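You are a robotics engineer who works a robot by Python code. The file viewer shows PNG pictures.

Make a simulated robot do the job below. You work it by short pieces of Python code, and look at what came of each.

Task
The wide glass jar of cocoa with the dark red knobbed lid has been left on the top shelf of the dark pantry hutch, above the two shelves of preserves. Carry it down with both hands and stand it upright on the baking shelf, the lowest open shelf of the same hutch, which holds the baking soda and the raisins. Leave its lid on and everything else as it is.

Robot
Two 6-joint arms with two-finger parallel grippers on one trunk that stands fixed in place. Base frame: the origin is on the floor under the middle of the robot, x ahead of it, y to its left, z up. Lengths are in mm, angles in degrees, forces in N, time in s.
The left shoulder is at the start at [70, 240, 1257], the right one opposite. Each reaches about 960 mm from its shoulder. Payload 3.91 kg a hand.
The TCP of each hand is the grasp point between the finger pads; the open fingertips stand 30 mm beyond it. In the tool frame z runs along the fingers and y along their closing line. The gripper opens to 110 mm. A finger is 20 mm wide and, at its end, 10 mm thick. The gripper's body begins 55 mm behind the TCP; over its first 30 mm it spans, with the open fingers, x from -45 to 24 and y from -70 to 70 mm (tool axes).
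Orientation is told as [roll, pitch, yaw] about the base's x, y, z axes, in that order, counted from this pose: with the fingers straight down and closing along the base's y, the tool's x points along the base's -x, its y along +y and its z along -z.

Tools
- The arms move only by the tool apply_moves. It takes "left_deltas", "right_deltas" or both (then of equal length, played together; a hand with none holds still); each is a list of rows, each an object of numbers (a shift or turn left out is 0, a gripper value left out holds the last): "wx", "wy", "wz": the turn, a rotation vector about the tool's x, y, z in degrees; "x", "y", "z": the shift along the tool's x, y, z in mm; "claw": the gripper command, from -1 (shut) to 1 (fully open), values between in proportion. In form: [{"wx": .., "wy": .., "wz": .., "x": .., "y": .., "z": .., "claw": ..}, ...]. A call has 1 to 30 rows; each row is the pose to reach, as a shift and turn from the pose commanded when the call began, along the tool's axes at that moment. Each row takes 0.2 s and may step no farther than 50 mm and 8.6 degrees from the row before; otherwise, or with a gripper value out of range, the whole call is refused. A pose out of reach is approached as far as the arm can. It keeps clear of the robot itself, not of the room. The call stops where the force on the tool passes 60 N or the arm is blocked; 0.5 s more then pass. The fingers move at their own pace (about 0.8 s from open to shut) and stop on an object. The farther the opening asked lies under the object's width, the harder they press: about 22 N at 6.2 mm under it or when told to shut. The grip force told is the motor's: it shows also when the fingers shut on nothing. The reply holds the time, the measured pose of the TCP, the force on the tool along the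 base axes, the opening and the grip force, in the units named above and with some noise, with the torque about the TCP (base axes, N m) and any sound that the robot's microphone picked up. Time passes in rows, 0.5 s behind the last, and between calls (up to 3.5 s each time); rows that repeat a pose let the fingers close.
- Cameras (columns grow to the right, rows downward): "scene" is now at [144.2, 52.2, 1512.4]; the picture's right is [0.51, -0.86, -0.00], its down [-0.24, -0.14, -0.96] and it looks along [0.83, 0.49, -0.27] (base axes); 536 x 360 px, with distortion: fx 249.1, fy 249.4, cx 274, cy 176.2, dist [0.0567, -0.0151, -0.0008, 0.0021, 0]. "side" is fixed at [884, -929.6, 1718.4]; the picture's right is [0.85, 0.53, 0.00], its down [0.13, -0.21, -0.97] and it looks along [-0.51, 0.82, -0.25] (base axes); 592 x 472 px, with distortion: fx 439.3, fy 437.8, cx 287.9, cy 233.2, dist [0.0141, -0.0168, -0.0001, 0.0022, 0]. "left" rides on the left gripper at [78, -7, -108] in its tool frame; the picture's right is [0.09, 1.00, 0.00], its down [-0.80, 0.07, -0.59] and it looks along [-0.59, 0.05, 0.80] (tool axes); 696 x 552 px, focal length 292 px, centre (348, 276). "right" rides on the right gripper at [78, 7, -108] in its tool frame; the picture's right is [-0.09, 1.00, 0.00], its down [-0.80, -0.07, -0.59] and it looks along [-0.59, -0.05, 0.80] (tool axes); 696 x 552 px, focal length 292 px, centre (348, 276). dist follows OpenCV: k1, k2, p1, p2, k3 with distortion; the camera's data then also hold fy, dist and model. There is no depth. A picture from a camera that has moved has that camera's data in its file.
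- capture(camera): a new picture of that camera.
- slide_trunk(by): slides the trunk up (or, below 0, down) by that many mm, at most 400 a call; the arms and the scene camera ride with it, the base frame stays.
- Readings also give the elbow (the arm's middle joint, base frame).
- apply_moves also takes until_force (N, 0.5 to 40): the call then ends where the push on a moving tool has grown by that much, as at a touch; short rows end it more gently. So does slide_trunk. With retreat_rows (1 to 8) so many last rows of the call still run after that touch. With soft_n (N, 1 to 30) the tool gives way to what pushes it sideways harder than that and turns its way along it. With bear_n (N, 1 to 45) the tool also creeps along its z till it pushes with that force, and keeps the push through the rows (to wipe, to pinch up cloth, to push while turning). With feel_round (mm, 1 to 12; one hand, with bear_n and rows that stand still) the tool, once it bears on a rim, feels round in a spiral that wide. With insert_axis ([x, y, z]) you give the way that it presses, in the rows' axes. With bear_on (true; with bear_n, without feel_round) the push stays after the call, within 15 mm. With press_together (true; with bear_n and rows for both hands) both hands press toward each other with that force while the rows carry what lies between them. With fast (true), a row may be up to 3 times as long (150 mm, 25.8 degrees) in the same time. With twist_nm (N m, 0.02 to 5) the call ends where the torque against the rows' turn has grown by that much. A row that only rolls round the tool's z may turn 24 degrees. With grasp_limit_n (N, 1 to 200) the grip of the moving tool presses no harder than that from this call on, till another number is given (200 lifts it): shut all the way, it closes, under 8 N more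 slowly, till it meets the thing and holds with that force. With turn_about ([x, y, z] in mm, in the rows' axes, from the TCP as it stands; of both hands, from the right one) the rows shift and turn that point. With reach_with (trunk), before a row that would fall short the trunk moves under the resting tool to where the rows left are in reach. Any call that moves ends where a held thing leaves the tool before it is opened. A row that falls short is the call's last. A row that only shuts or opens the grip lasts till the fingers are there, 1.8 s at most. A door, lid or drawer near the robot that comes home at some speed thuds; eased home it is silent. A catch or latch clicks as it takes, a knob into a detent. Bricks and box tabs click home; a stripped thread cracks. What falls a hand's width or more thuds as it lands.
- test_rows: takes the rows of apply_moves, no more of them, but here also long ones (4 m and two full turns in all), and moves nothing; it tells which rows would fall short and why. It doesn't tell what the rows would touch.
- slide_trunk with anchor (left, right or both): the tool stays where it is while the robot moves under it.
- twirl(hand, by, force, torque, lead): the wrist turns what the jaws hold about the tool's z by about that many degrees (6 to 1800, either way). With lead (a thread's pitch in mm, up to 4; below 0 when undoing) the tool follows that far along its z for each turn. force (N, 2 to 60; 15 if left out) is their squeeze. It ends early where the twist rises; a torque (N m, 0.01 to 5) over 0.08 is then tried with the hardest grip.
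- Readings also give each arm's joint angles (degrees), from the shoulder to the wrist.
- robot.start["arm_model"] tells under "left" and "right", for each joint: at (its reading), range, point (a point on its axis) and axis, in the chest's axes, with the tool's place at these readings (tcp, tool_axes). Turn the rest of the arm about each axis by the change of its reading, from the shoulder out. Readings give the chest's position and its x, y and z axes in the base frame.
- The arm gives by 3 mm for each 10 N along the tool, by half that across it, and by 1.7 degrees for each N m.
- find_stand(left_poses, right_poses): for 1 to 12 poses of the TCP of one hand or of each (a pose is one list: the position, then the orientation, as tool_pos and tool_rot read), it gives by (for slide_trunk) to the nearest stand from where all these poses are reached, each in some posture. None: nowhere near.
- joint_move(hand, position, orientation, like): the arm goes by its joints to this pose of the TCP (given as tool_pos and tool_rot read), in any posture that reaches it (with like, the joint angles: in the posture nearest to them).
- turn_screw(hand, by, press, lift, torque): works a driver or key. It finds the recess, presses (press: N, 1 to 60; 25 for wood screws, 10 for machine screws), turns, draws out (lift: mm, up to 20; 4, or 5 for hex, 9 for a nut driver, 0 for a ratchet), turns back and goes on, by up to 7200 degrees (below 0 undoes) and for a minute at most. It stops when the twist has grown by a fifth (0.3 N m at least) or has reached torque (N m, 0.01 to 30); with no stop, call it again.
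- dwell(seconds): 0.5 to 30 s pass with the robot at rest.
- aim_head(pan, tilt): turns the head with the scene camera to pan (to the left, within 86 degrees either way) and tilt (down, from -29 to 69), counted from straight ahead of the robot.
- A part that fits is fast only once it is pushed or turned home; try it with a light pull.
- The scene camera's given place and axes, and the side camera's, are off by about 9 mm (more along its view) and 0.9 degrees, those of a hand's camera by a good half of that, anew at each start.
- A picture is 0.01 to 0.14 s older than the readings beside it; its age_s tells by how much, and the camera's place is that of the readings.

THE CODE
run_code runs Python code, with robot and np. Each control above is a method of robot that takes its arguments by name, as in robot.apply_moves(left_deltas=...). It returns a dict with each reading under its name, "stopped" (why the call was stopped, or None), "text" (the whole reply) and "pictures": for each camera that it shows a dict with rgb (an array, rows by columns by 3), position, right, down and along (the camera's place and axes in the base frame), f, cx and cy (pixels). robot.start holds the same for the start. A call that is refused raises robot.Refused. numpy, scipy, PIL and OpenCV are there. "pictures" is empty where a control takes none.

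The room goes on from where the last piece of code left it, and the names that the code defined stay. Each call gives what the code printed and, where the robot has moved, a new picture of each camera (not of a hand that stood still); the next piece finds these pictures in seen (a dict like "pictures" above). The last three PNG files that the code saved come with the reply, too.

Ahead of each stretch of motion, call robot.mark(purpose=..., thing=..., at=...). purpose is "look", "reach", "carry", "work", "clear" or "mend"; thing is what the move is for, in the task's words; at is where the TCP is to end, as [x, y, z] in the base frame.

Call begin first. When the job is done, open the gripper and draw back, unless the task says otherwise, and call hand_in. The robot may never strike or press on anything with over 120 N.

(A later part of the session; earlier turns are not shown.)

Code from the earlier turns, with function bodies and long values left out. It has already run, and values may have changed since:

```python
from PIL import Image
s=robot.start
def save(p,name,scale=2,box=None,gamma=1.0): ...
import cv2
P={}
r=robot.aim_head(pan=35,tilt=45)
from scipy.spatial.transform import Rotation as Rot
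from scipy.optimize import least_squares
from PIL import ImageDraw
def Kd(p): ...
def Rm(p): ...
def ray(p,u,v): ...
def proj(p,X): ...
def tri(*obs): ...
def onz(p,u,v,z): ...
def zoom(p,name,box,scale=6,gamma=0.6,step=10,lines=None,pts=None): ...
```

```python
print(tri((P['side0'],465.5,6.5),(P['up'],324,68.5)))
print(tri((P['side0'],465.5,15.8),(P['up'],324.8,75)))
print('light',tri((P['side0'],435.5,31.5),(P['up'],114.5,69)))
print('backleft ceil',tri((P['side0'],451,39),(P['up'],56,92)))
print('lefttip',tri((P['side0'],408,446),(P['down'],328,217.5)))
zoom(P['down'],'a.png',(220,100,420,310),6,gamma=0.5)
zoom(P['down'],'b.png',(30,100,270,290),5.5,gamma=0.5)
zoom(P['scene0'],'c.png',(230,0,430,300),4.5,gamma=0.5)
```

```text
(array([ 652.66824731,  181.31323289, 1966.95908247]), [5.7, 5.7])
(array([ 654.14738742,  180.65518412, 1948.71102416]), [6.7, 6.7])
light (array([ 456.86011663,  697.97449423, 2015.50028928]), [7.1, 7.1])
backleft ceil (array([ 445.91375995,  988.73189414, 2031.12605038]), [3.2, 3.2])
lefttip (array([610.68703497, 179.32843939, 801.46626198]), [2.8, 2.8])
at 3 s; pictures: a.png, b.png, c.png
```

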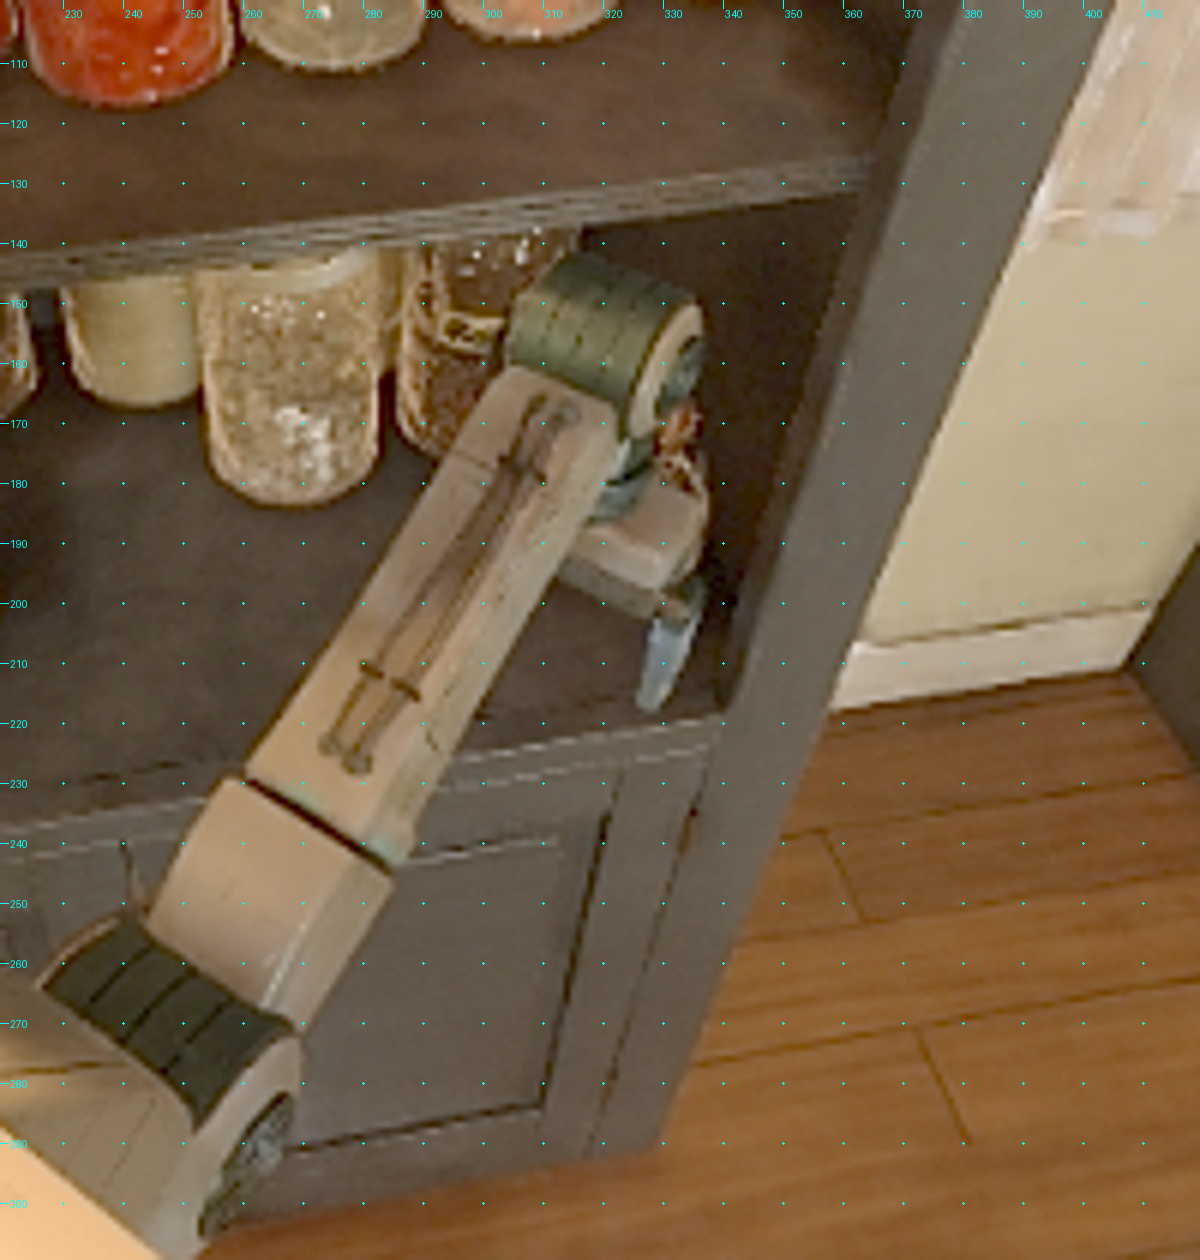

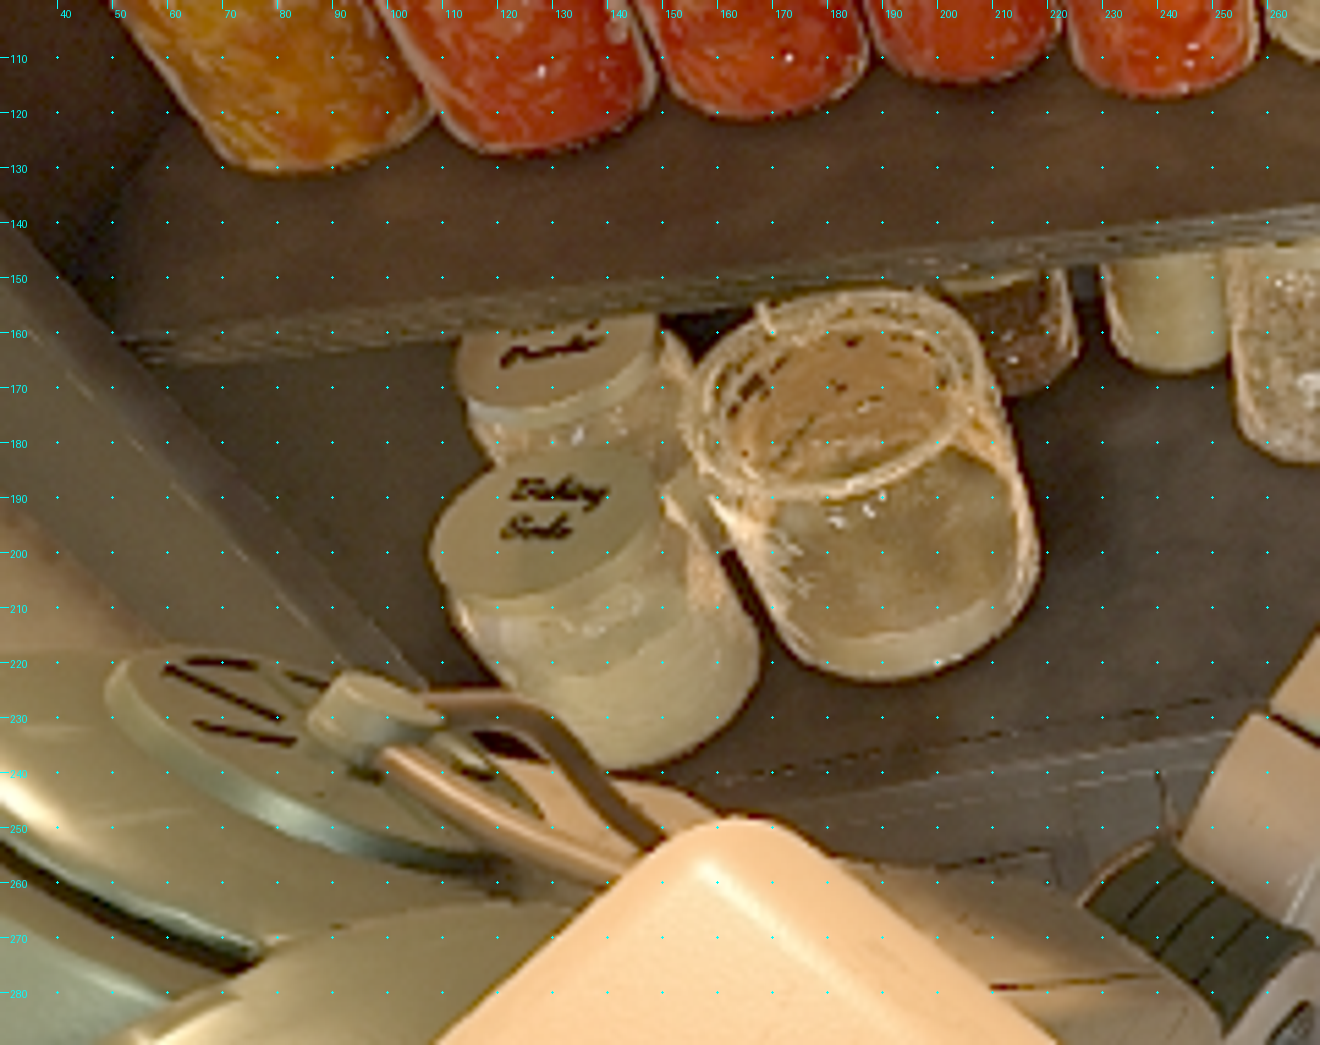

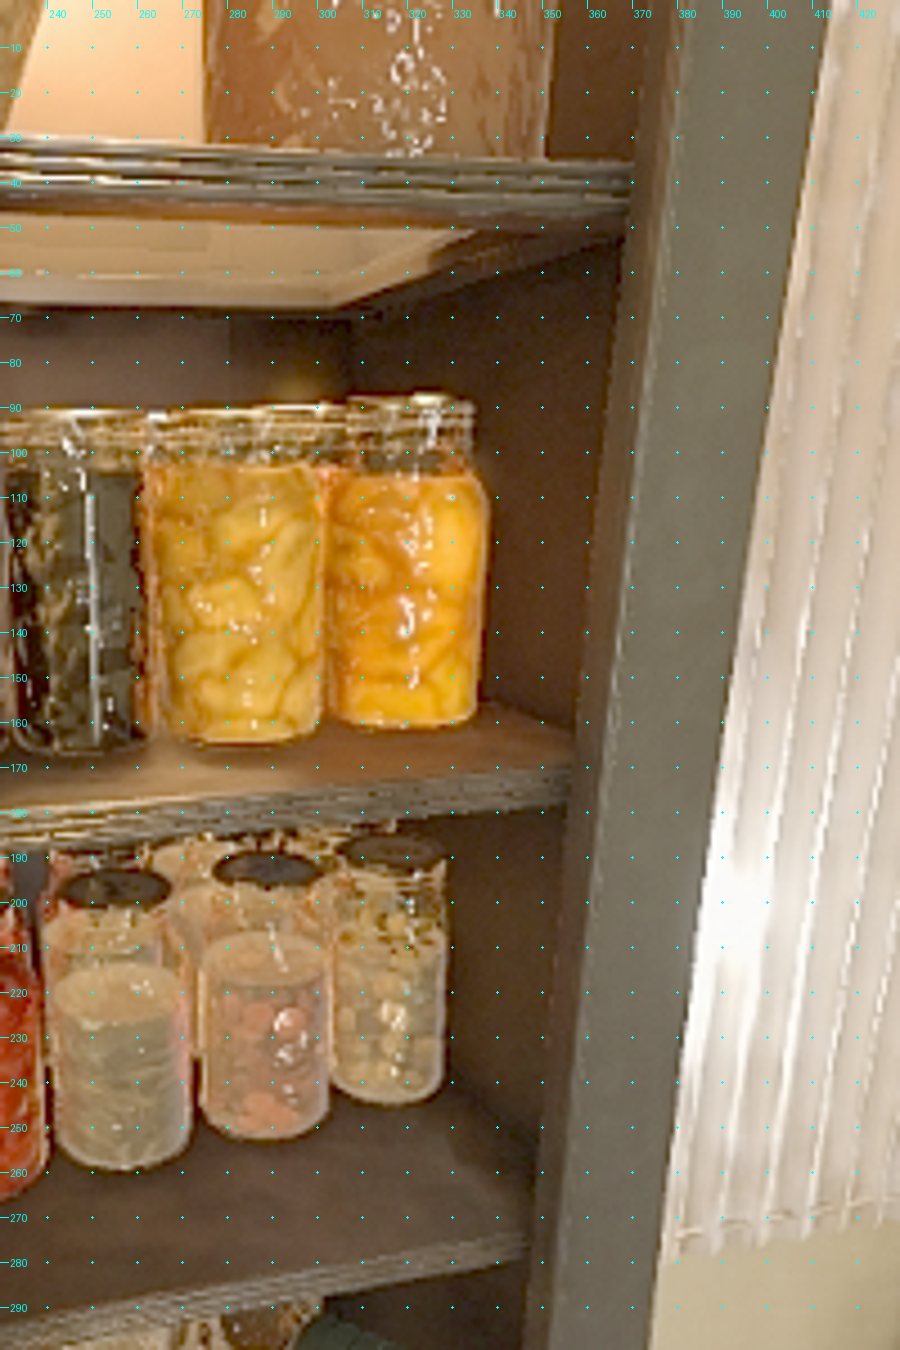

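```python
def corr(p,e):
    q=dict(p);R=Rm(p)
    R2=Rot.from_rotvec(np.radians(e[:3])).as_matrix().T@R
    q['right'],q['down'],q['along']=R2
    q['position']=np.array(p['position'])+R.T@e[3:6]
    return q
names=['th','df','ds','tf','lr','lo','ll','z0','z1','z2','z3','tk','jd','jl','jr','lidr','lz0','lz1']
x0=dict(th=47,df=570,ds=595,tf=20,lr=-380,lo=-440,ll=400,z0=760,z1=1090,z2=1330,z3=1650,tk=20,jd=680,jl=-270,jr=75,lidr=68,lz0=1800,lz1=1830)
x0['z3']=1620
# horizontal lines: (cam,u,v,dkey,zfun)
HL=[]
def hl(cam,pts,f):
    for q in pts: HL.append((cam,q[0],q[1],f))
hl('scene0',[(232,30),(300,33),(368,35.5),(2,13.5)],lambda m:(m['ds'],m['z3']))
hl('scene0',[(232,181.5),(300,175.3),(355,170.3),(2,200)],lambda m:(m['ds'],m['z2']))
hl('scene0',[(232,189.5),(355,178.3),(2,210.5)],lambda m:(m['ds'],m['z2']-m['tk']))
hl('scene0',[(232,293),(345,274)],lambda m:(m['ds'],m['z1']))
hl('up',[(222,206.3),(342,209.3),(2,202)],lambda m:(m['ds'],m['z3']))
hl('down',[(222,141.5),(300,133),(363,125.8),(55,161.5)],lambda m:(m['ds'],m['z1']))
hl('down',[(222,147.5),(362,131.3),(60,166.5)],lambda m:(m['ds'],m['z1']-m['tk']))
hl('down',[(222,237.2),(300,225),(338,218.8),(185,243)],lambda m:(m['df'],m['z0']))
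hl('side0',[(356,144.5),(458,159.5)],lambda m:(m['ds'],m['z3']))
hl('side0',[(356,149),(458,166.5)],lambda m:(m['ds'],m['z3']-m['tk']))
hl('side0',[(353,213.5),(447,267.5)],lambda m:(m['ds'],m['z2']-m['tk']))
hl('side0',[(351,279),(438,362)],lambda m:(m['ds'],m['z1']-m['tk']))
hl('side0',[(380,418),(424,468)],lambda m:(m['df'],m['z0']))
VL=[]
def vl(cam,pts,f):
    for q in pts: VL.append((cam,q[0],q[1],f))
vl('scene0',[(381,10),(367,140),(351.5,295)],lambda m:(m['df'],m['lr'],0))
vl('scene0',[(412,10),(390,170),(374,295)],lambda m:(m['df'],m['lo'],0))
vl('scene0',[(369.5,40),(356,172),(346.5,277)],lambda m:(m['df']+m['tf'],m['lr'],0))
vl('up',[(345,150),(352.5,230)],lambda m:(m['df'],m['lr'],0))
vl('up',[(360.5,60),(378,230)],lambda m:(m['df'],m['lo'],0))
vl('down',[(377,102),(340,218)],lambda m:(m['df'],m['lr'],0))
vl('down',[(403.5,102),(358,218),(330,288)],lambda m:(m['df'],m['lo'],0))
vl('side0',[(470,65),(458,175),(444,300),(428,465)],lambda m:(m['df'],m['lr'],0))
vl('side0',[(496.5,10),(470.5,235),(444,465)],lambda m:(m['df'],m['lo'],0))
vl('down',[(40,155),(90,213)],lambda m:(m['df'],m['ll'],0))
vl('down',[(52,162),(105,221)],lambda m:(m['df']+m['tf'],m['ll'],0))
vl('side0',[(354.5,146),(349,275)],lambda m:(m['df']+m['tf'],m['ll'],0))
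# jar tangents (+: ray passes on the left)
vl('up',[(261.7,170),(262,203)],lambda m:(m['jd'],m['jl'],m['jr']))
vl('up',[(325,172),(327.5,205)],lambda m:(m['jd'],m['jl'],-m['jr']))
vl('scene0',[(274,15)],lambda m:(m['jd'],m['jl'],m['jr']))
vl('scene0',[(352,15)],lambda m:(m['jd'],m['jl'],-m['jr']))
vl('side0',[(459,112),(455.8,148)],lambda m:(m['jd'],m['jl'],m['jr']))
vl('up',[(264.3,148)],lambda m:(m['jd'],m['jl'],m['lidr']))
vl('up',[(320.8,148)],lambda m:(m['jd'],m['jl'],-m['lidr']))
vl('side0',[(463.8,87)],lambda m:(m['jd'],m['jl'],m['lidr']))
KP=[('side0',408,446,[600.4,240.8-60,799.7]),('down',328,217.5,[600.4,240.8-60,799.7]),('side0',101,344,[353.2,-590,1409.6]),('side0',165.5,313,[353.2,-470,1409.6])]
PAIR=[[('side0',465.5,6.5),('up',324,68.5)],[('side0',465.5,15.8),('up',324.8,75)],[('side0',435.5,31.5),('up',114.5,69)],[('side0',451,39),('up',56,92)]]
camof=lambda c:'side' if c.startswith('side') else 'left' if c.startswith('left') else 'right' if c.startswith('right') else 'scene'
CAMS=['scene','side','left','right']
EXTRA=[]
def unpack(x):
    m=dict(zip(names,x));E={c:x[len(names)+6*i:len(names)+6*i+6] for i,c in enumerate(CAMS)}
    return m,E
def Hm(m):
    th=np.radians(m['th']);return np.array([[np.cos(th),np.sin(th),0],[-np.sin(th),np.cos(th),0],[0,0,1]])
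def res(x):
    m,E=unpack(x);H=Hm(m);C={k:corr(p,E[camof(k)]) for k,p in P.items()};r=[]
    for c,u,v,f in HL:
        o,w=ray(C[c],u,v);o=H@o;w=H@w;d,z=f(m)
        a=np.array([d-o[0],z-o[2]]);r.append((a[0]*w[2]-a[1]*w[0])/np.linalg.norm(a)*C[c]['f']/0.8)
    for c,u,v,f in VL:
        o,w=ray(C[c],u,v);o=H@o;w=H@w;d,l,rr=f(m)
        a=np.array([d-o[0],l-o[1]]);r.append((a[0]*w[1]-a[1]*w[0]-rr*np.hypot(w[0],w[1]))/np.linalg.norm(a)*C[c]['f']/0.8)
    for c,u,v,X in KP: r+=list((proj(C[c],X)[0]-[u,v])/1.5)
    for pr in PAIR:
        X,_=tri(*[(C[c],u,v) for c,u,v in pr])
        for c,u,v in pr: r+=list((proj(C[c],X)[0]-[u,v])/1.0)
    r+=list((proj(C['down'],H.T@[m['df'],m['lo'],0])[0]-[329,291])/1.5)
    # lid front rim
    o=H@C['up']['position'];dirv=np.array([m['jd'],m['jl']])-o[:2];dirv/=np.linalg.norm(dirv)
    for sg,z,v in [(-1,m['lz1'],130.2),(-1,m['lz0'],143.3),(1,m['lz0'],162)]:
        q=np.array([m['jd'],m['jl']])+sg*m['lidr']*dirv
        r.append(proj(C['up'],H.T@[q[0],q[1],z])[0][1]-v)
    for f in EXTRA: r+=list(f(m,H,C))
    for c in CAMS:
        k=1 if c in('scene','side') else 0.55
        r+=list(E[c][:3]/(0.55*k))+list(E[c][3:]/(np.array([5,5,8])*k))
    return np.array(r)
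xx=np.r_[[x0[n] for n in names],np.zeros(24)]
sol=least_squares(res,xx,loss='soft_l1',x_scale='jac')
M,E=unpack(sol.x);sd=np.sqrt(np.diag(np.linalg.inv(sol.jac.T@sol.jac)))
for n,e in zip(names,sd):print(n,round(M[n],1),'+-',round(e,1))
print({k:v.round(2) for k,v in E.items()});print(res(sol.x).round(1))
```

```text
th 44.9 +- 0.3
df 583.5 +- 4.3
ds 610.7 +- 9.9
tf 22.0 +- 2.6
lr -364.5 +- 4.6
lo -430.0 +- 4.6
ll 349.0 +- 8.4
z0 726.9 +- 7.3
z1 1096.8 +- 8.4
z2 1364.1 +- 4.2
z3 1627.2 +- 2.8
tk 17.4 +- 1.3
jd 715.3 +- 5.3
jl -291.8 +- 4.8
jr 82.2 +- 1.2
lidr 76.1 +- 1.6
lz0 1787.1 +- 3.9
lz1 1820.8 +- 4.4
{'scene': array([-0.83, -0.03,  0.47, -4.73, -0.42, -7.67]), 'side': array([-0.2 , -0.03, -0.33, -7.87, -2.41,  4.1 ]), 'left': array([0., 0., 0., 0., 0., 0.]), 'right': array([0., 0., 0., 0., 0., 0.])}
[-0.3  0.3  0.6 -0.4 -0.7 -0.1  0.3  0.1 -0.3 -0.4  0.1  1.4 -0.7  0.1
  0.4 -0.3  0.9  0.3 -0.2 -1.   0.7 -0.1 -0.2  0.  -0.4 -0.1  0.4 -0.2
 -0.3 -0.1  0.   2.   0.9 -0.4 -0.9 -3.8  5.5 -0.9 -1.5  0.1  0.5 -0.4
  0.7 -0.1  0.4  1.3 -0.8 -1.6  0.   0.2  1.1  0.7  1.  -0.6  0.1 -0.
  0.4  1.5  0.8 -0.8 -0.9 -0.  -2.  -0.1  1.   0.4  0.1 -0.1  0.4 -0.
  0.  -0.5 -0.4  0.   0.  -0.5  0.1  0.5  0.4 -0.5 -0.9 -0.3 -0.8 -0.2
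 -0.3 -0.5  0.   0.3  0.5  0.  -0.6  0.1  0.1  0.  -0.1 -0.3 -0.5  0.2
  0.7  0.3  0.4 -0.2 -0.6 -0.2  0.5  0.  -0.1  0.1 -1.5 -0.   0.8 -0.9
 -0.1 -1.  -0.4 -0.  -0.6 -1.6 -0.5  0.5  0.   0.   0.   0.   0.   0.
  0.   0.   0.   0.   0.   0. ]
at 3 s; pictures: none, as the robot has not moved
```

```python
H=Hm(M)
def B(d,l,z): return H.T@np.array([d,l,z],float)
def seg(a,b,n=40): return [B(*(np.array(a)*(1-t)+np.array(b)*t)) for t in np.linspace(0,1,n)]
def circ(d,l,z,r,n=48): return [B(d+r*np.cos(t),l+r*np.sin(t),z) for t in np.linspace(0,2*np.pi,n)]
def model_lines(m):
    L=[]
    for z in ('z1','z2','z3'):
        L.append(seg((m['ds'],m['lr'],m[z]),(m['ds'],m['ll'],m[z])))
        L.append(seg((m['ds'],m['lr'],m[z]-m['tk']),(m['ds'],m['ll'],m[z]-m['tk'])))
    L.append(seg((m['df'],m['lr'],m['z0']),(m['df'],m['ll'],m['z0'])))
    for l in ('lr','lo','ll'): L.append(seg((m['df'],m[l],0),(m['df'],m[l],1900)))
    L+= [circ(m['jd'],m['jl'],m['z3'],m['jr']),circ(m['jd'],m['jl'],m['lz0'],m['lidr']),circ(m['jd'],m['jl'],m['lz1'],m['lidr'])]
    return L
def CC(k): return corr(P[k],E[camof(k)])
zoom(CC('left0'),'a.png',(0,0,696,552),2,gamma=0.5,step=50,lines=model_lines(M))
zoom(CC('right0'),'b.png',(460,0,696,300),4.5,gamma=0.45,step=20,lines=model_lines(M))
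zoom(CC('side0'),'c.png',(325,0,525,472),3,gamma=0.5,step=20,lines=model_lines(M))
print(H@np.array(s['left_tool_pos']))
```

```text
[ 595.39043143 -252.93286494  829.7       ]
at 3 s; pictures: a.png, b.png, c.png
```

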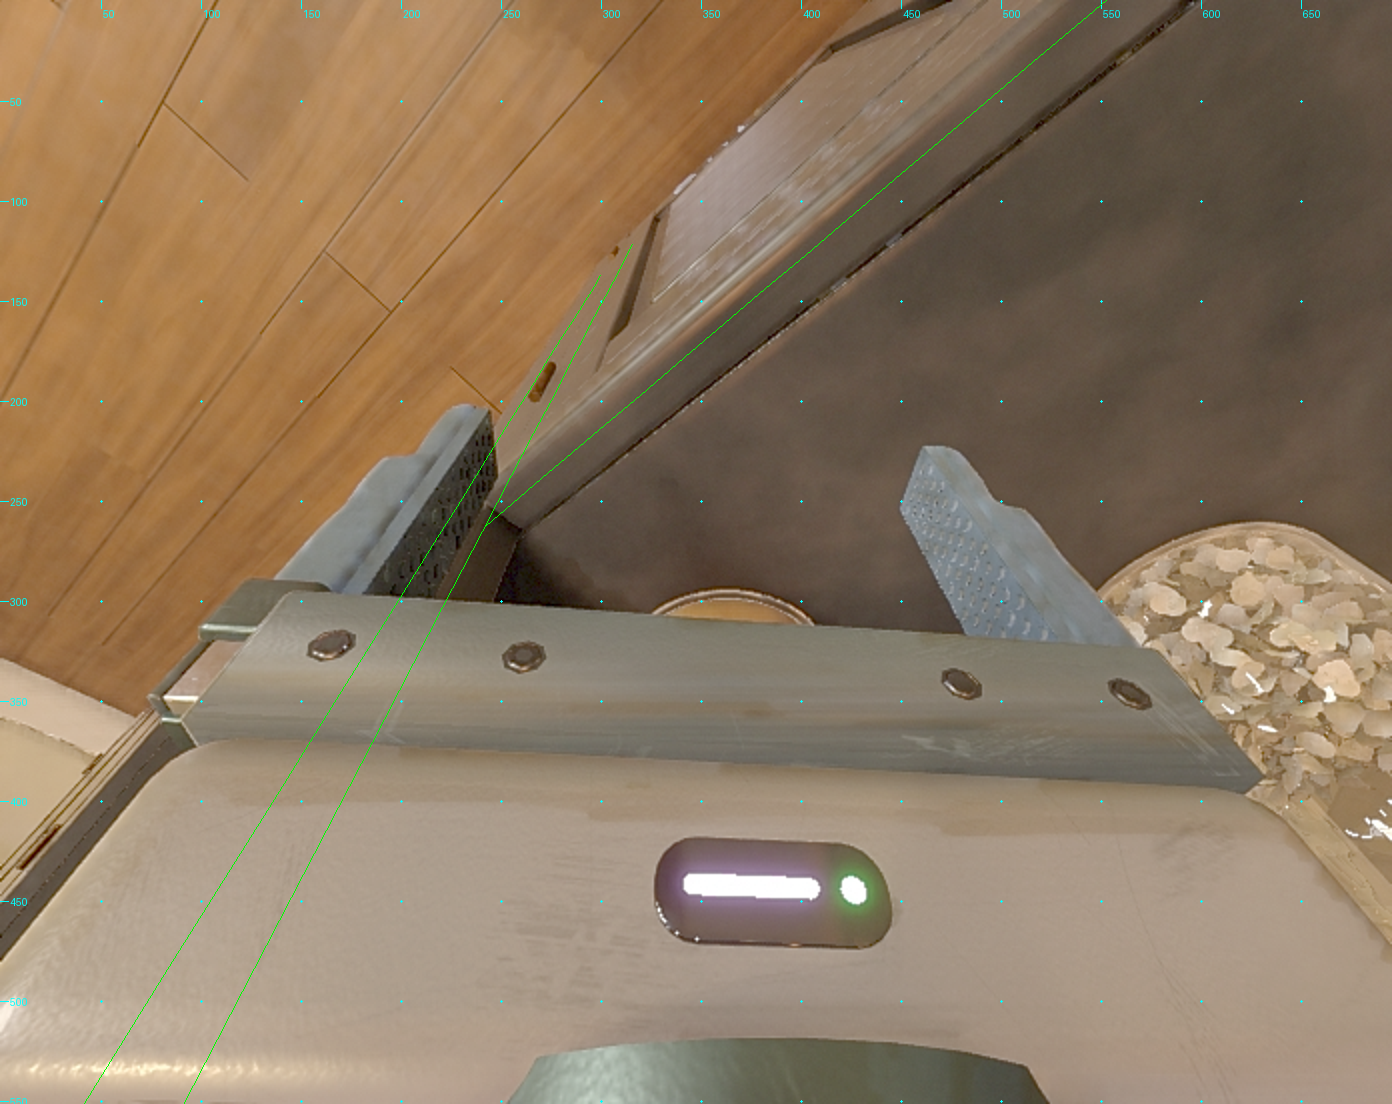

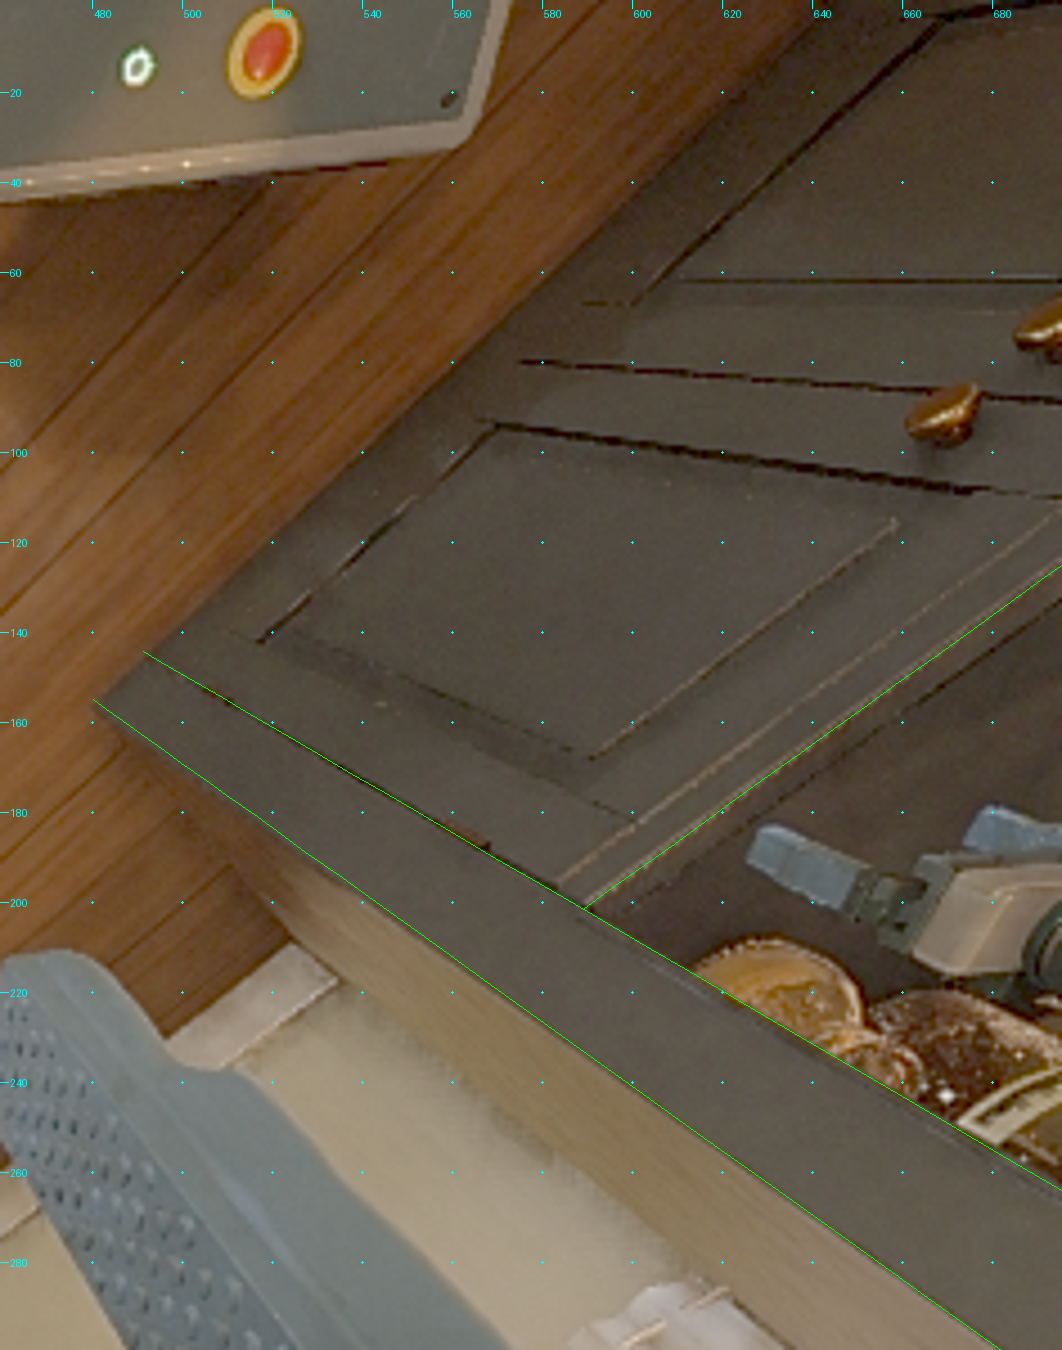

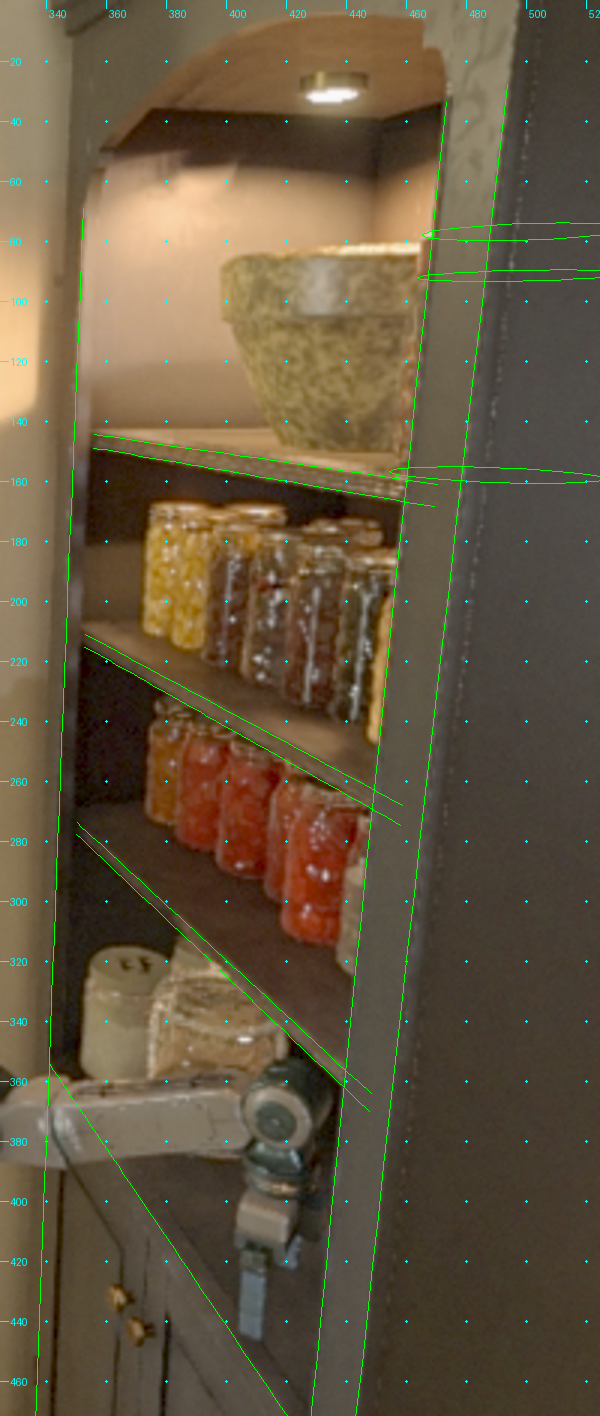

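```python
HL[:]=[h for h in HL if not(h[0]=='side0' and h[2]>400)]
hl('left0',[(263,264),(420,142),(596,2)],lambda m:(m['df']+m['tf'],m['z0']))
hl('right0',[(601,201.5),(690,137)],lambda m:(m['df']+m['tf'],m['z0']))
hl('down',[(222,231.5),(250,227),(165,240.8)],lambda m:(m['df']+m['tf'],m['z0']))
hl('right0',[(592,198),(690,128)],lambda m:(m['df'],m['z0']))
hl('side0',[(412,447),(426,466)],lambda m:(m['df']+m['tf'],m['z0']))
vl('right0',[(520,184.5),(678,299)],lambda m:(m['df'],m['lo'],0))
EXTRA.append(lambda m,H,C:(proj(C['left0'],H.T@[m['df']+m['tf'],m['lr'],m['z0']])[0]-[261,265.5])/1.5)
KP+= [('right0',627,187,[600.4,180.8,799.7]),('right0',676.5,183,[600.4,300.8,799.7])]
def fit():
    global sol,M,E,H
    sol=least_squares(res,sol.x,loss='soft_l1',x_scale='jac')
    M,E=unpack(sol.x);sd=np.sqrt(np.diag(np.linalg.inv(sol.jac.T@sol.jac)));H=Hm(M)
    print({n:(round(M[n],1),round(e,1)) for n,e in zip(names,sd)}.__repr__().replace('np.float64',''))
    print({k:v.round(2) for k,v in E.items()});print(np.abs(res(sol.x)).max())
fit()
# rectified top view of the baking shelf from the head camera
def rect(k,z,name,d0=520,d1=1000,l0=-450,l1=420,sc=1.6,gamma=0.5):
    p=CC(k);ls=np.arange(l1,l0,-1/sc);ds=np.arange(d1,d0,-1/sc)
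    Lg,Dg=np.meshgrid(ls,ds);X=np.stack([Dg,Lg,np.full_like(Dg,z)],-1).reshape(-1,3)@H
    uv=np.nan_to_num(proj(p,X),nan=-9).reshape(*Dg.shape,2).astype(np.float32)
    a=cv2.remap((255*(p['rgb']/255.)**gamma).astype(np.uint8),uv[...,0],uv[...,1],cv2.INTER_CUBIC)
    im=Image.fromarray(a);d=ImageDraw.Draw(im)
    for l in range(-450,450,50):
        d.text(((l1-l)*sc,2),str(l),fill=(0,255,255))
        for dd in range(400,1050,50):
            x,y=(l1-l)*sc,(d1-dd)*sc;d.ellipse([x-1.5,y-1.5,x+1.5,y+1.5],fill=(0,255,255))
    for dd in range(400,1050,50): d.text((2,(d1-dd)*sc),str(dd),fill=(0,255,255))
    im.save(name)
rect('down',M['z0'],'a.png');rect('left0',M['z0'],'b.png')
zoom(CC('up'),'c.png',(0,70,270,240),5,gamma=0.7)
def ond(k,u,v,d):
    o,w=ray(CC(k),u,v);o=H@o;w=H@w;return o+w*(d-o[0])/w[0]
X,_=tri((CC('side0'),451,39),(CC('up'),56,92));Xb=H@X;print('back left ceiling',Xb)
print('back right',ond('up',291,123,Xb[0]))
print('notch',ond('up',324,68.5,M['df']),ond('up',324.8,75,M['df']),ond('up',336,81,M['df']),ond('up',341,95,M['df']),ond('up',285,50,M['df']))
```

```text
{'th': ((44.8), (0.2)), 'df': ((582.8), (3.0)), 'ds': ((606.5), (8.7)), 'tf': ((22.5), (1.7)), 'lr': ((-362.5), (3.3)), 'lo': ((-428.0), (3.1)), 'll': ((351.9), (6.1)), 'z0': ((725.8), (4.2)), 'z1': ((1098.9), (7.5)), 'z2': ((1364.5), (3.8)), 'z3': ((1625.5), (2.3)), 'tk': ((17.4), (1.2)), 'jd': ((714.6), (4.0)), 'jl': ((-289.7), (3.6)), 'jr': ((82.1), (1.1)), 'lidr': ((75.9), (1.6)), 'lz0': ((1785.5), (3.4)), 'lz1': ((1819.1), (3.9))}
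{'scene': array([-0.85, -0.03,  0.47, -5.4 ,  0.44, -8.29]), 'side': array([-0.26, -0.05, -0.27, -8.56, -2.43,  6.  ]), 'left': array([-0.24,  0.13, -0.43,  0.49,  7.39,  0.55]), 'right': array([ 0.06,  0.12, -0.08,  0.57, -0.59, -1.32])}
2.688722587487456
back left ceiling [ 996.51395692  386.19107635 2020.43283832]
back right [ 996.51395692 -396.0931807  2021.51106453]
notch [ 582.82755627 -323.76686109 1956.61861342] [ 582.82755627 -324.91796651 1939.4612077 ] [ 582.82755627 -353.781409   1928.71111534] [ 582.82755627 -364.5950066  1893.47746688] [ 582.82755627 -226.40867331 1985.15474357]
at 3 s; pictures: a.png, b.png, c.png
```

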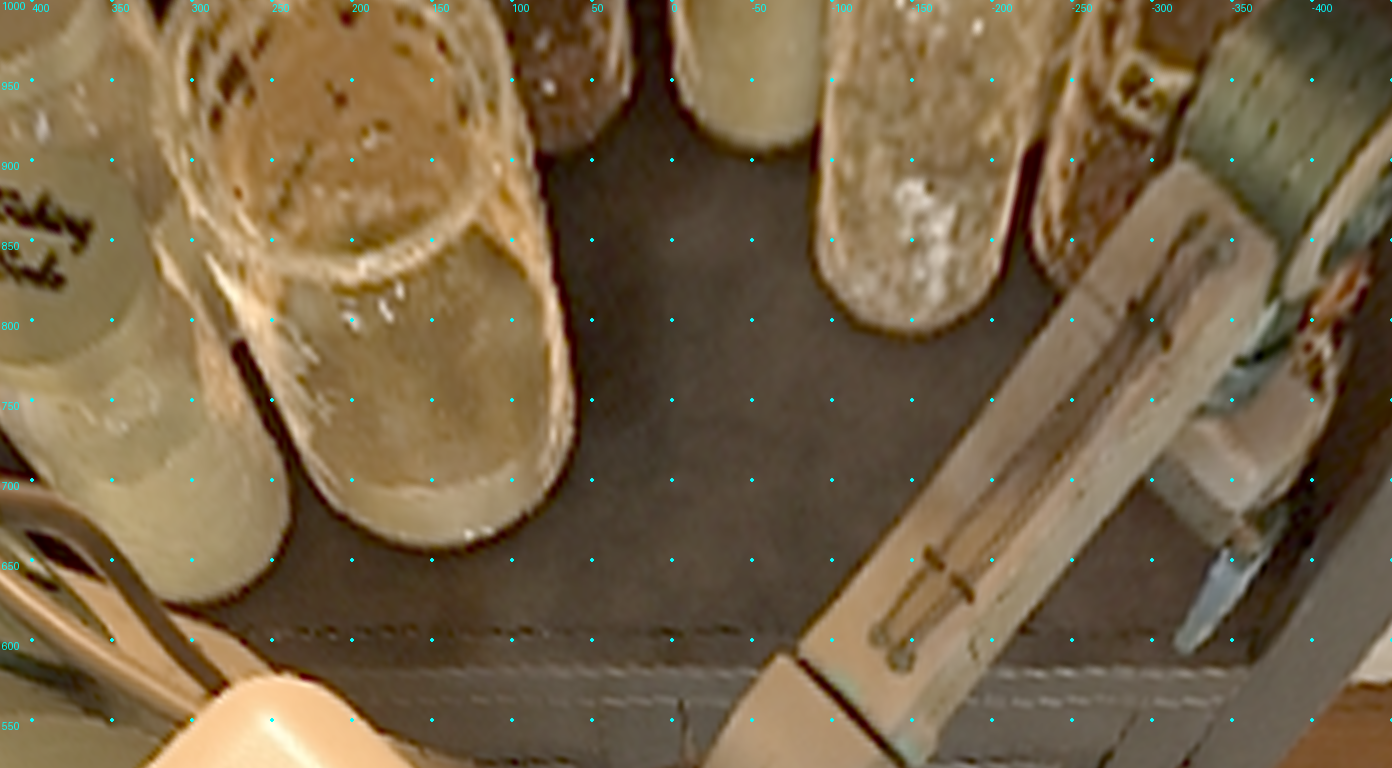

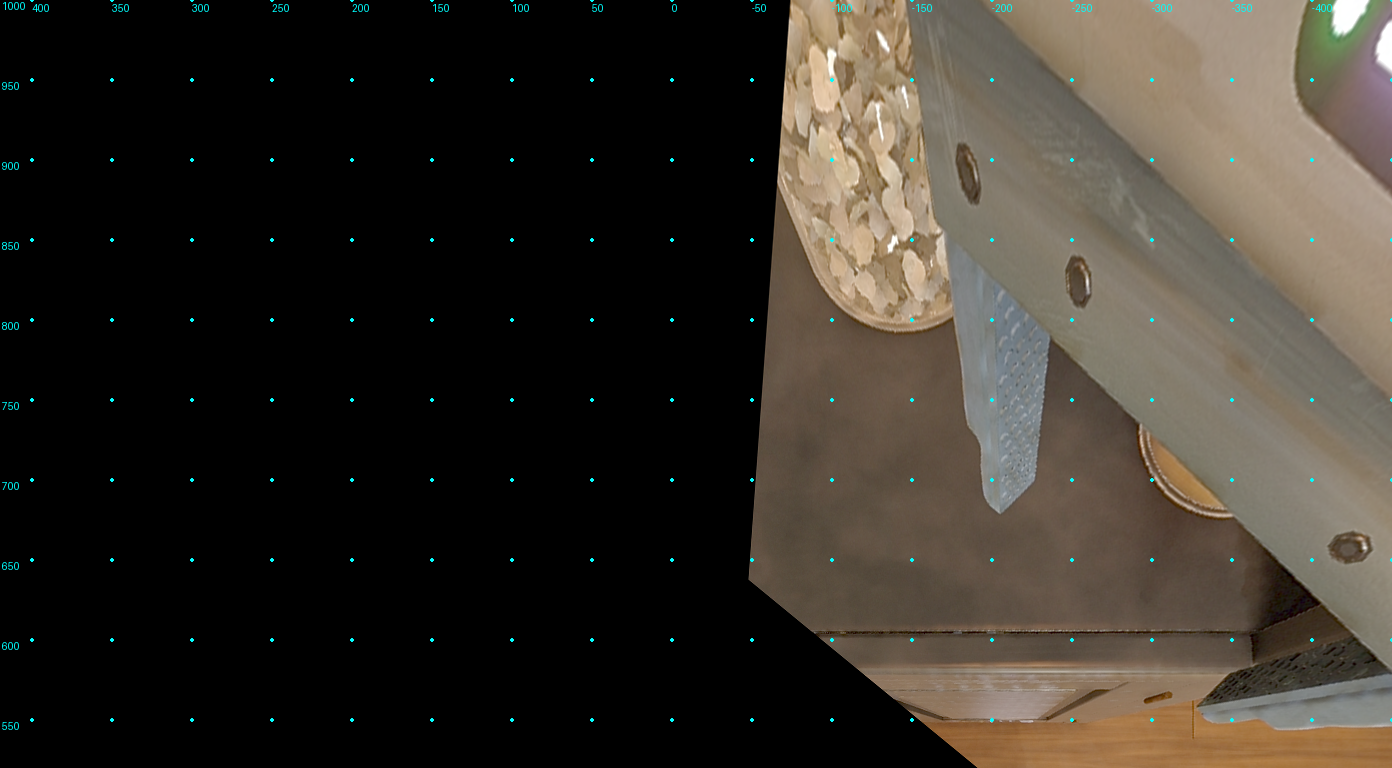

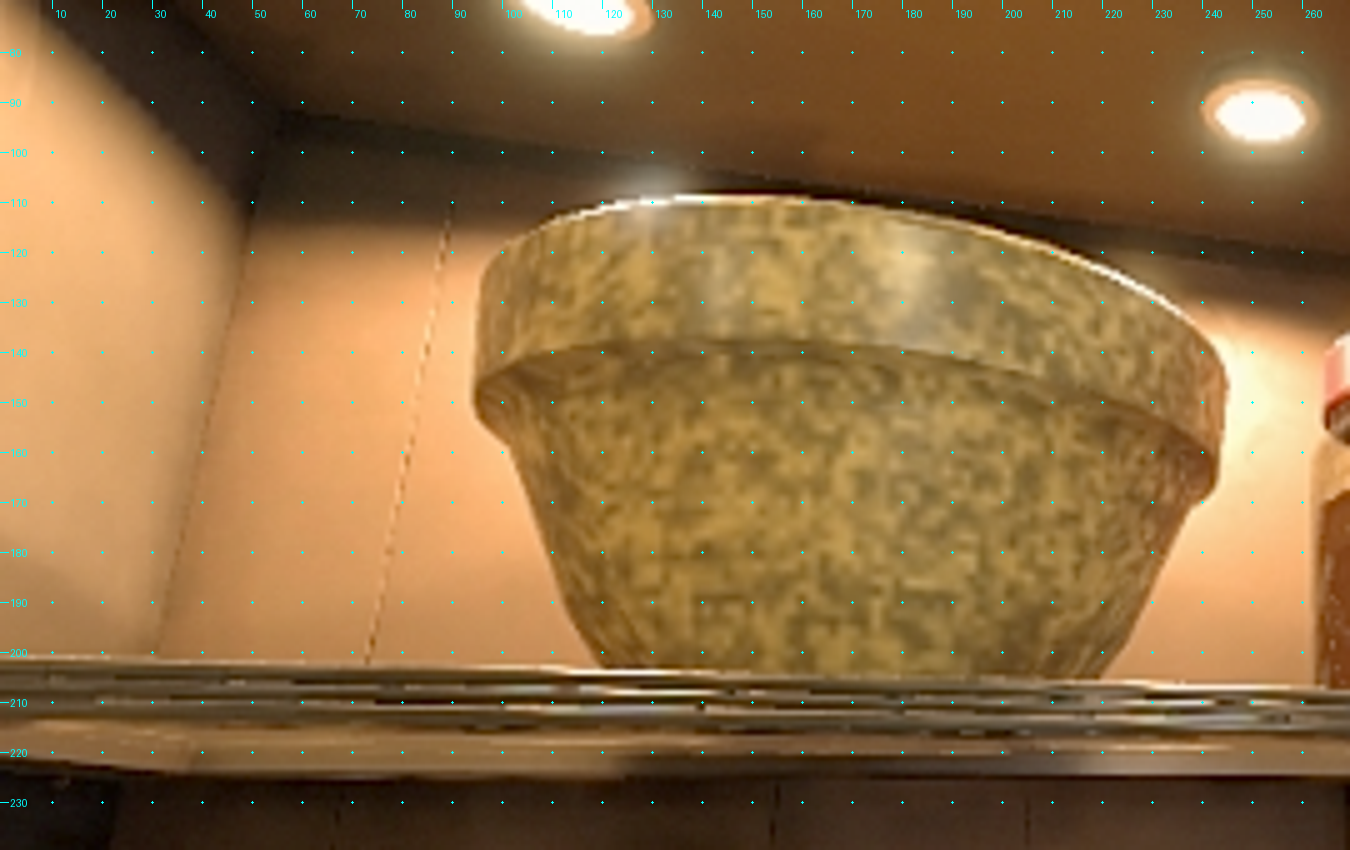

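```python
def bowlres(x):
    d,l,r,z=x;out=[]
    for c,pts in [('up',[(97,122),(110,112.8),(140,108.3),(180,111.5),(210,120.5),(235,133.5),(244,142)]),('side0',[(398.5,87.5)])]:
        uv=proj(CC(c),circ(d,l,z,r,1500))
        for q in pts: out.append(np.min(np.linalg.norm(uv-q,axis=1)))
        if c=='side0': out.append(uv[:,0].min()-398)
    return out
b=least_squares(bowlres,[800,0,180,1800]);print(b.x,b.fun)
bd,bl=b.x[:2]
def prof(k,u,v,cd,cl):
    o,w=ray(CC(k),u,v);o=H@o;w=H@w
    t=((cd-o[0])*w[0]+(cl-o[1])*w[1])/(w[0]**2+w[1]**2);X=o+t*w
    return round(X[2]),round(np.hypot(X[0]-cd,X[1]-cl))
print([prof('side0',u,v,bd,bl) for u,v in [(398,88),(398.5,106),(401,108),(405,122),(411,137),(417,146),(420,149)]])
print([prof('up',u,v,bd,bl) for u,v in [(245,146),(243,165),(237,172),(230,187),(220,204),(94,150),(101,159),(110,184),(119,202)]])
print('jar',[prof('up',u,v,M['jd'],M['jl']) for u,v in [(261.7,168),(262.5,160),(265,155),(324.5,165),(321,155)]],[prof('side0',u,v,M['jd'],M['jl']) for u,v in [(459.5,105),(462,97)]])
zoom(CC('side0'),'a.png',(60,150,200,355),6.5,gamma=0.6,pts=[P['right0']['position'],s['right_tool_pos'],np.array(s['right_tool_pos'])+[45,0,55],np.array(s['right_tool_pos'])+[-24,-70,55],np.array(s['right_tool_pos'])+[-24,-70,85],np.array(s['right_tool_pos'])+[0,0,190]])
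```

```text
[ 794.66744776    7.38804748  174.83050226 1817.70143744] [0.22518935 0.25946961 0.55581352 0.60080542 0.82231707 1.23877274
 0.77938665 0.12584607 0.12828734]
[(1815, 175), (1760, 170), (1754, 161), (1710, 146), (1663, 124), (1634, 103), (1625, 93)]
[(1814, 179), (1759, 174), (1740, 159), (1699, 141), (1654, 117), (1759, 171), (1742, 156), (1689, 133), (1650, 111)]
jar [(1745, 83), (1767, 81), (1782, 74), (1748, 82), (1776, 74)] [(1754, 83), (1773, 79)]
at 3 s; pictures: a.png
```

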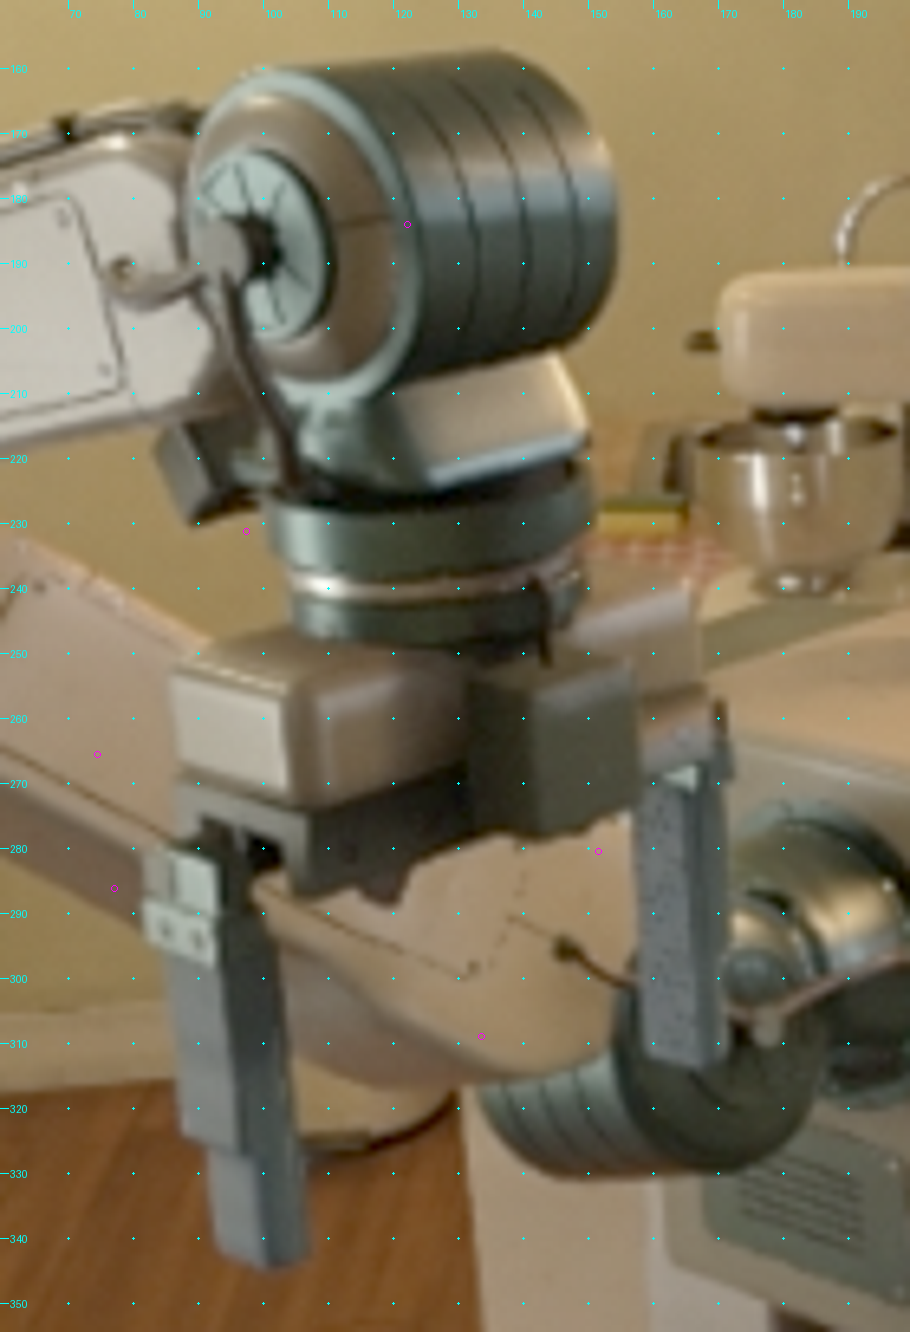

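```python
AM=s['arm_model']
def fk(h,q,cz,cp=None,ca=None):
    a=AM[h];R=np.eye(3);t=np.zeros(3);pts=[];axs=[];Rs=[]
    for i in range(7):
        p=np.array(a['point'][i]);ax=np.array(a['axis'][i])
        pts.append(R@p+t);axs.append(R@ax)
        if i!=2:
            Ri=Rot.from_rotvec(ax/np.linalg.norm(ax)*np.radians(q[i]-a['at'][i])).as_matrix()
            t=t+R@(p-Ri@p);R=R@Ri
        Rs.append(R)
    c=np.array([2.8,-0.5,cz]);A=np.array(s['chest axes']).T
    return A@(R@np.array(a['tcp'])+t)+c,A@R@np.array(a['tool_axes']).T,[A@p+c for p in pts],[A@x for x in axs]
print(fk('left',s['left_joint angles'],1257.3)[:2],fk('right',s['right_joint angles'],1257.3)[:2])
IDX=[0,1,3,4,5,6]
def ik(h,p,R,cz,q0):
    rg=np.array(AM[h]['range'])[IDX]
    def f(x):
        q=np.zeros(7);q[IDX]=x;pp,RR,_,_=fk(h,q,cz)
        return np.r_[pp-p,200*Rot.from_matrix(RR@R.T).as_rotvec()]
    r=least_squares(f,np.clip(np.array(q0,float)[IDX],rg[:,0]+.1,rg[:,1]-.1),bounds=(rg[:,0],rg[:,1]),max_nfev=60)
    q=np.zeros(7);q[IDX]=r.x;return q,np.linalg.norm(r.fun)
rng=np.random.default_rng(0)
def ikall(h,p,R,cz,n=25):
    rg=np.array(AM[h]['range']);out=[]
    for _ in range(n):
        q,e=ik(h,p,R,cz,rng.uniform(rg[:,0],rg[:,1]))
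        if e<1 and not any(np.abs(q-o).max()<3 for o in out): out.append(q)
    return out
def Rh(phi,pitch=0,flip=False):
    # tool axes (columns) in base; phi from hutch d-axis (+left); tool x to the right; pitch>0 fingers up
    f=np.radians(phi);p=np.radians(pitch)
    z=np.array([np.cos(f)*np.cos(p),np.sin(f)*np.cos(p),np.sin(p)]);x=np.array([np.sin(f),-np.cos(f),0])
    if flip:x=-x
    return H.T@np.stack([x,np.cross(z,x),z],1)
def grasp(c,phi,gap=0,back=0,zc=18,pitch=0,r=None):
    r=r or M['jr'];R=Rh(phi,pitch);C=B(*c)
    return {'left':(C-R[:,0]*(r+10+gap)-R[:,2]*(zc+back),R),'right':(C+R[:,0]*(r+10+gap)-R[:,2]*(zc+back),R)}
np.set_printoptions(precision=1,suppress=True,linewidth=160)
for nm,c,phi,cz in [('top',(714.6,-289.7,1703),-28,1440),('out',(470,-200,1715),-28,1440),('low',(690,-120,803),-28,540),('low',(690,-120,803),-10,800),('low',(690,-120,803),-10,1050),('lowout',(470,-200,820),-20,1050),('lowout',(470,-200,820),-20,800)]:
    G=grasp(c,phi)
    for h in G:
        for q in ikall(h,*G[h],cz,12):
            _,_,pts,_=fk(h,q,cz);print(nm,cz,h,q,'elbow',H@pts[3],'wrist',H@pts[5])
```

```text
(array([597.84090604, 240.73305432, 831.73880448]), array([[-1.00000563e+00,  7.67041145e-04,  1.89754946e-03],
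       [ 7.71086916e-04,  1.00000016e+00, -1.63289120e-03],
       [-1.89936607e-03, -1.63010823e-03, -1.00000622e+00]])) (array([ 349.8802148 , -527.70434501, 1441.45771667]), array([[-1.00000714e+00, -4.98019173e-04,  1.88962038e-03],
       [-4.90418776e-04,  1.00000178e+00, -4.42814111e-04],
       [-1.88940101e-03, -4.43749090e-04, -1.00000917e+00]]))
low 540 left [  69.3   48.3    0.   119.2 -151.4   95.7  -69.4] elbow [621.3 154.1 462.8] wrist [549.5  58.9 803. ]
low 540 left [ 69.3  48.3   0.  119.2  28.6 -95.7 110.6] elbow [621.3 154.3 462.8] wrist [549.6  58.9 803. ]
low 800 left [ 18.9  52.8   0.  140.1  -7.7 -88.5 139.7] elbow [520.1 283.4 572.5] wrist [501.1   6.8 803. ]
low 800 left [ -17.9  127.2    0.   140.1    8.2  -88.  -140.3] elbow [ 517.4  286.1 1030.3] wrist [501.1   6.8 803. ]
low 1050 left [-11.8  32.3   0.  125.2 -43.8 -55.8 158. ] elbow [337.4 313.4 707.4] wrist [501.1   6.8 803. ]
low 1050 left [-11.8  32.3   0.  125.2 136.2  55.7 -22. ] elbow [337.4 313.3 707.3] wrist [501.1   6.7 803. ]
lowout 1050 left [-26.  -23.    0.  141.4 -36.8 -22.6 103.5] elbow [  2.1 111.9 702.6] wrist [306.3 -42.1 819.9]
lowout 1050 left [-26.  -23.    0.  141.4 143.2  22.5 -76.5] elbow [  2.1 111.8 702.6] wrist [306.3 -42.1 819.9]
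at 3 s; pictures: none, as the robot has not moved
```

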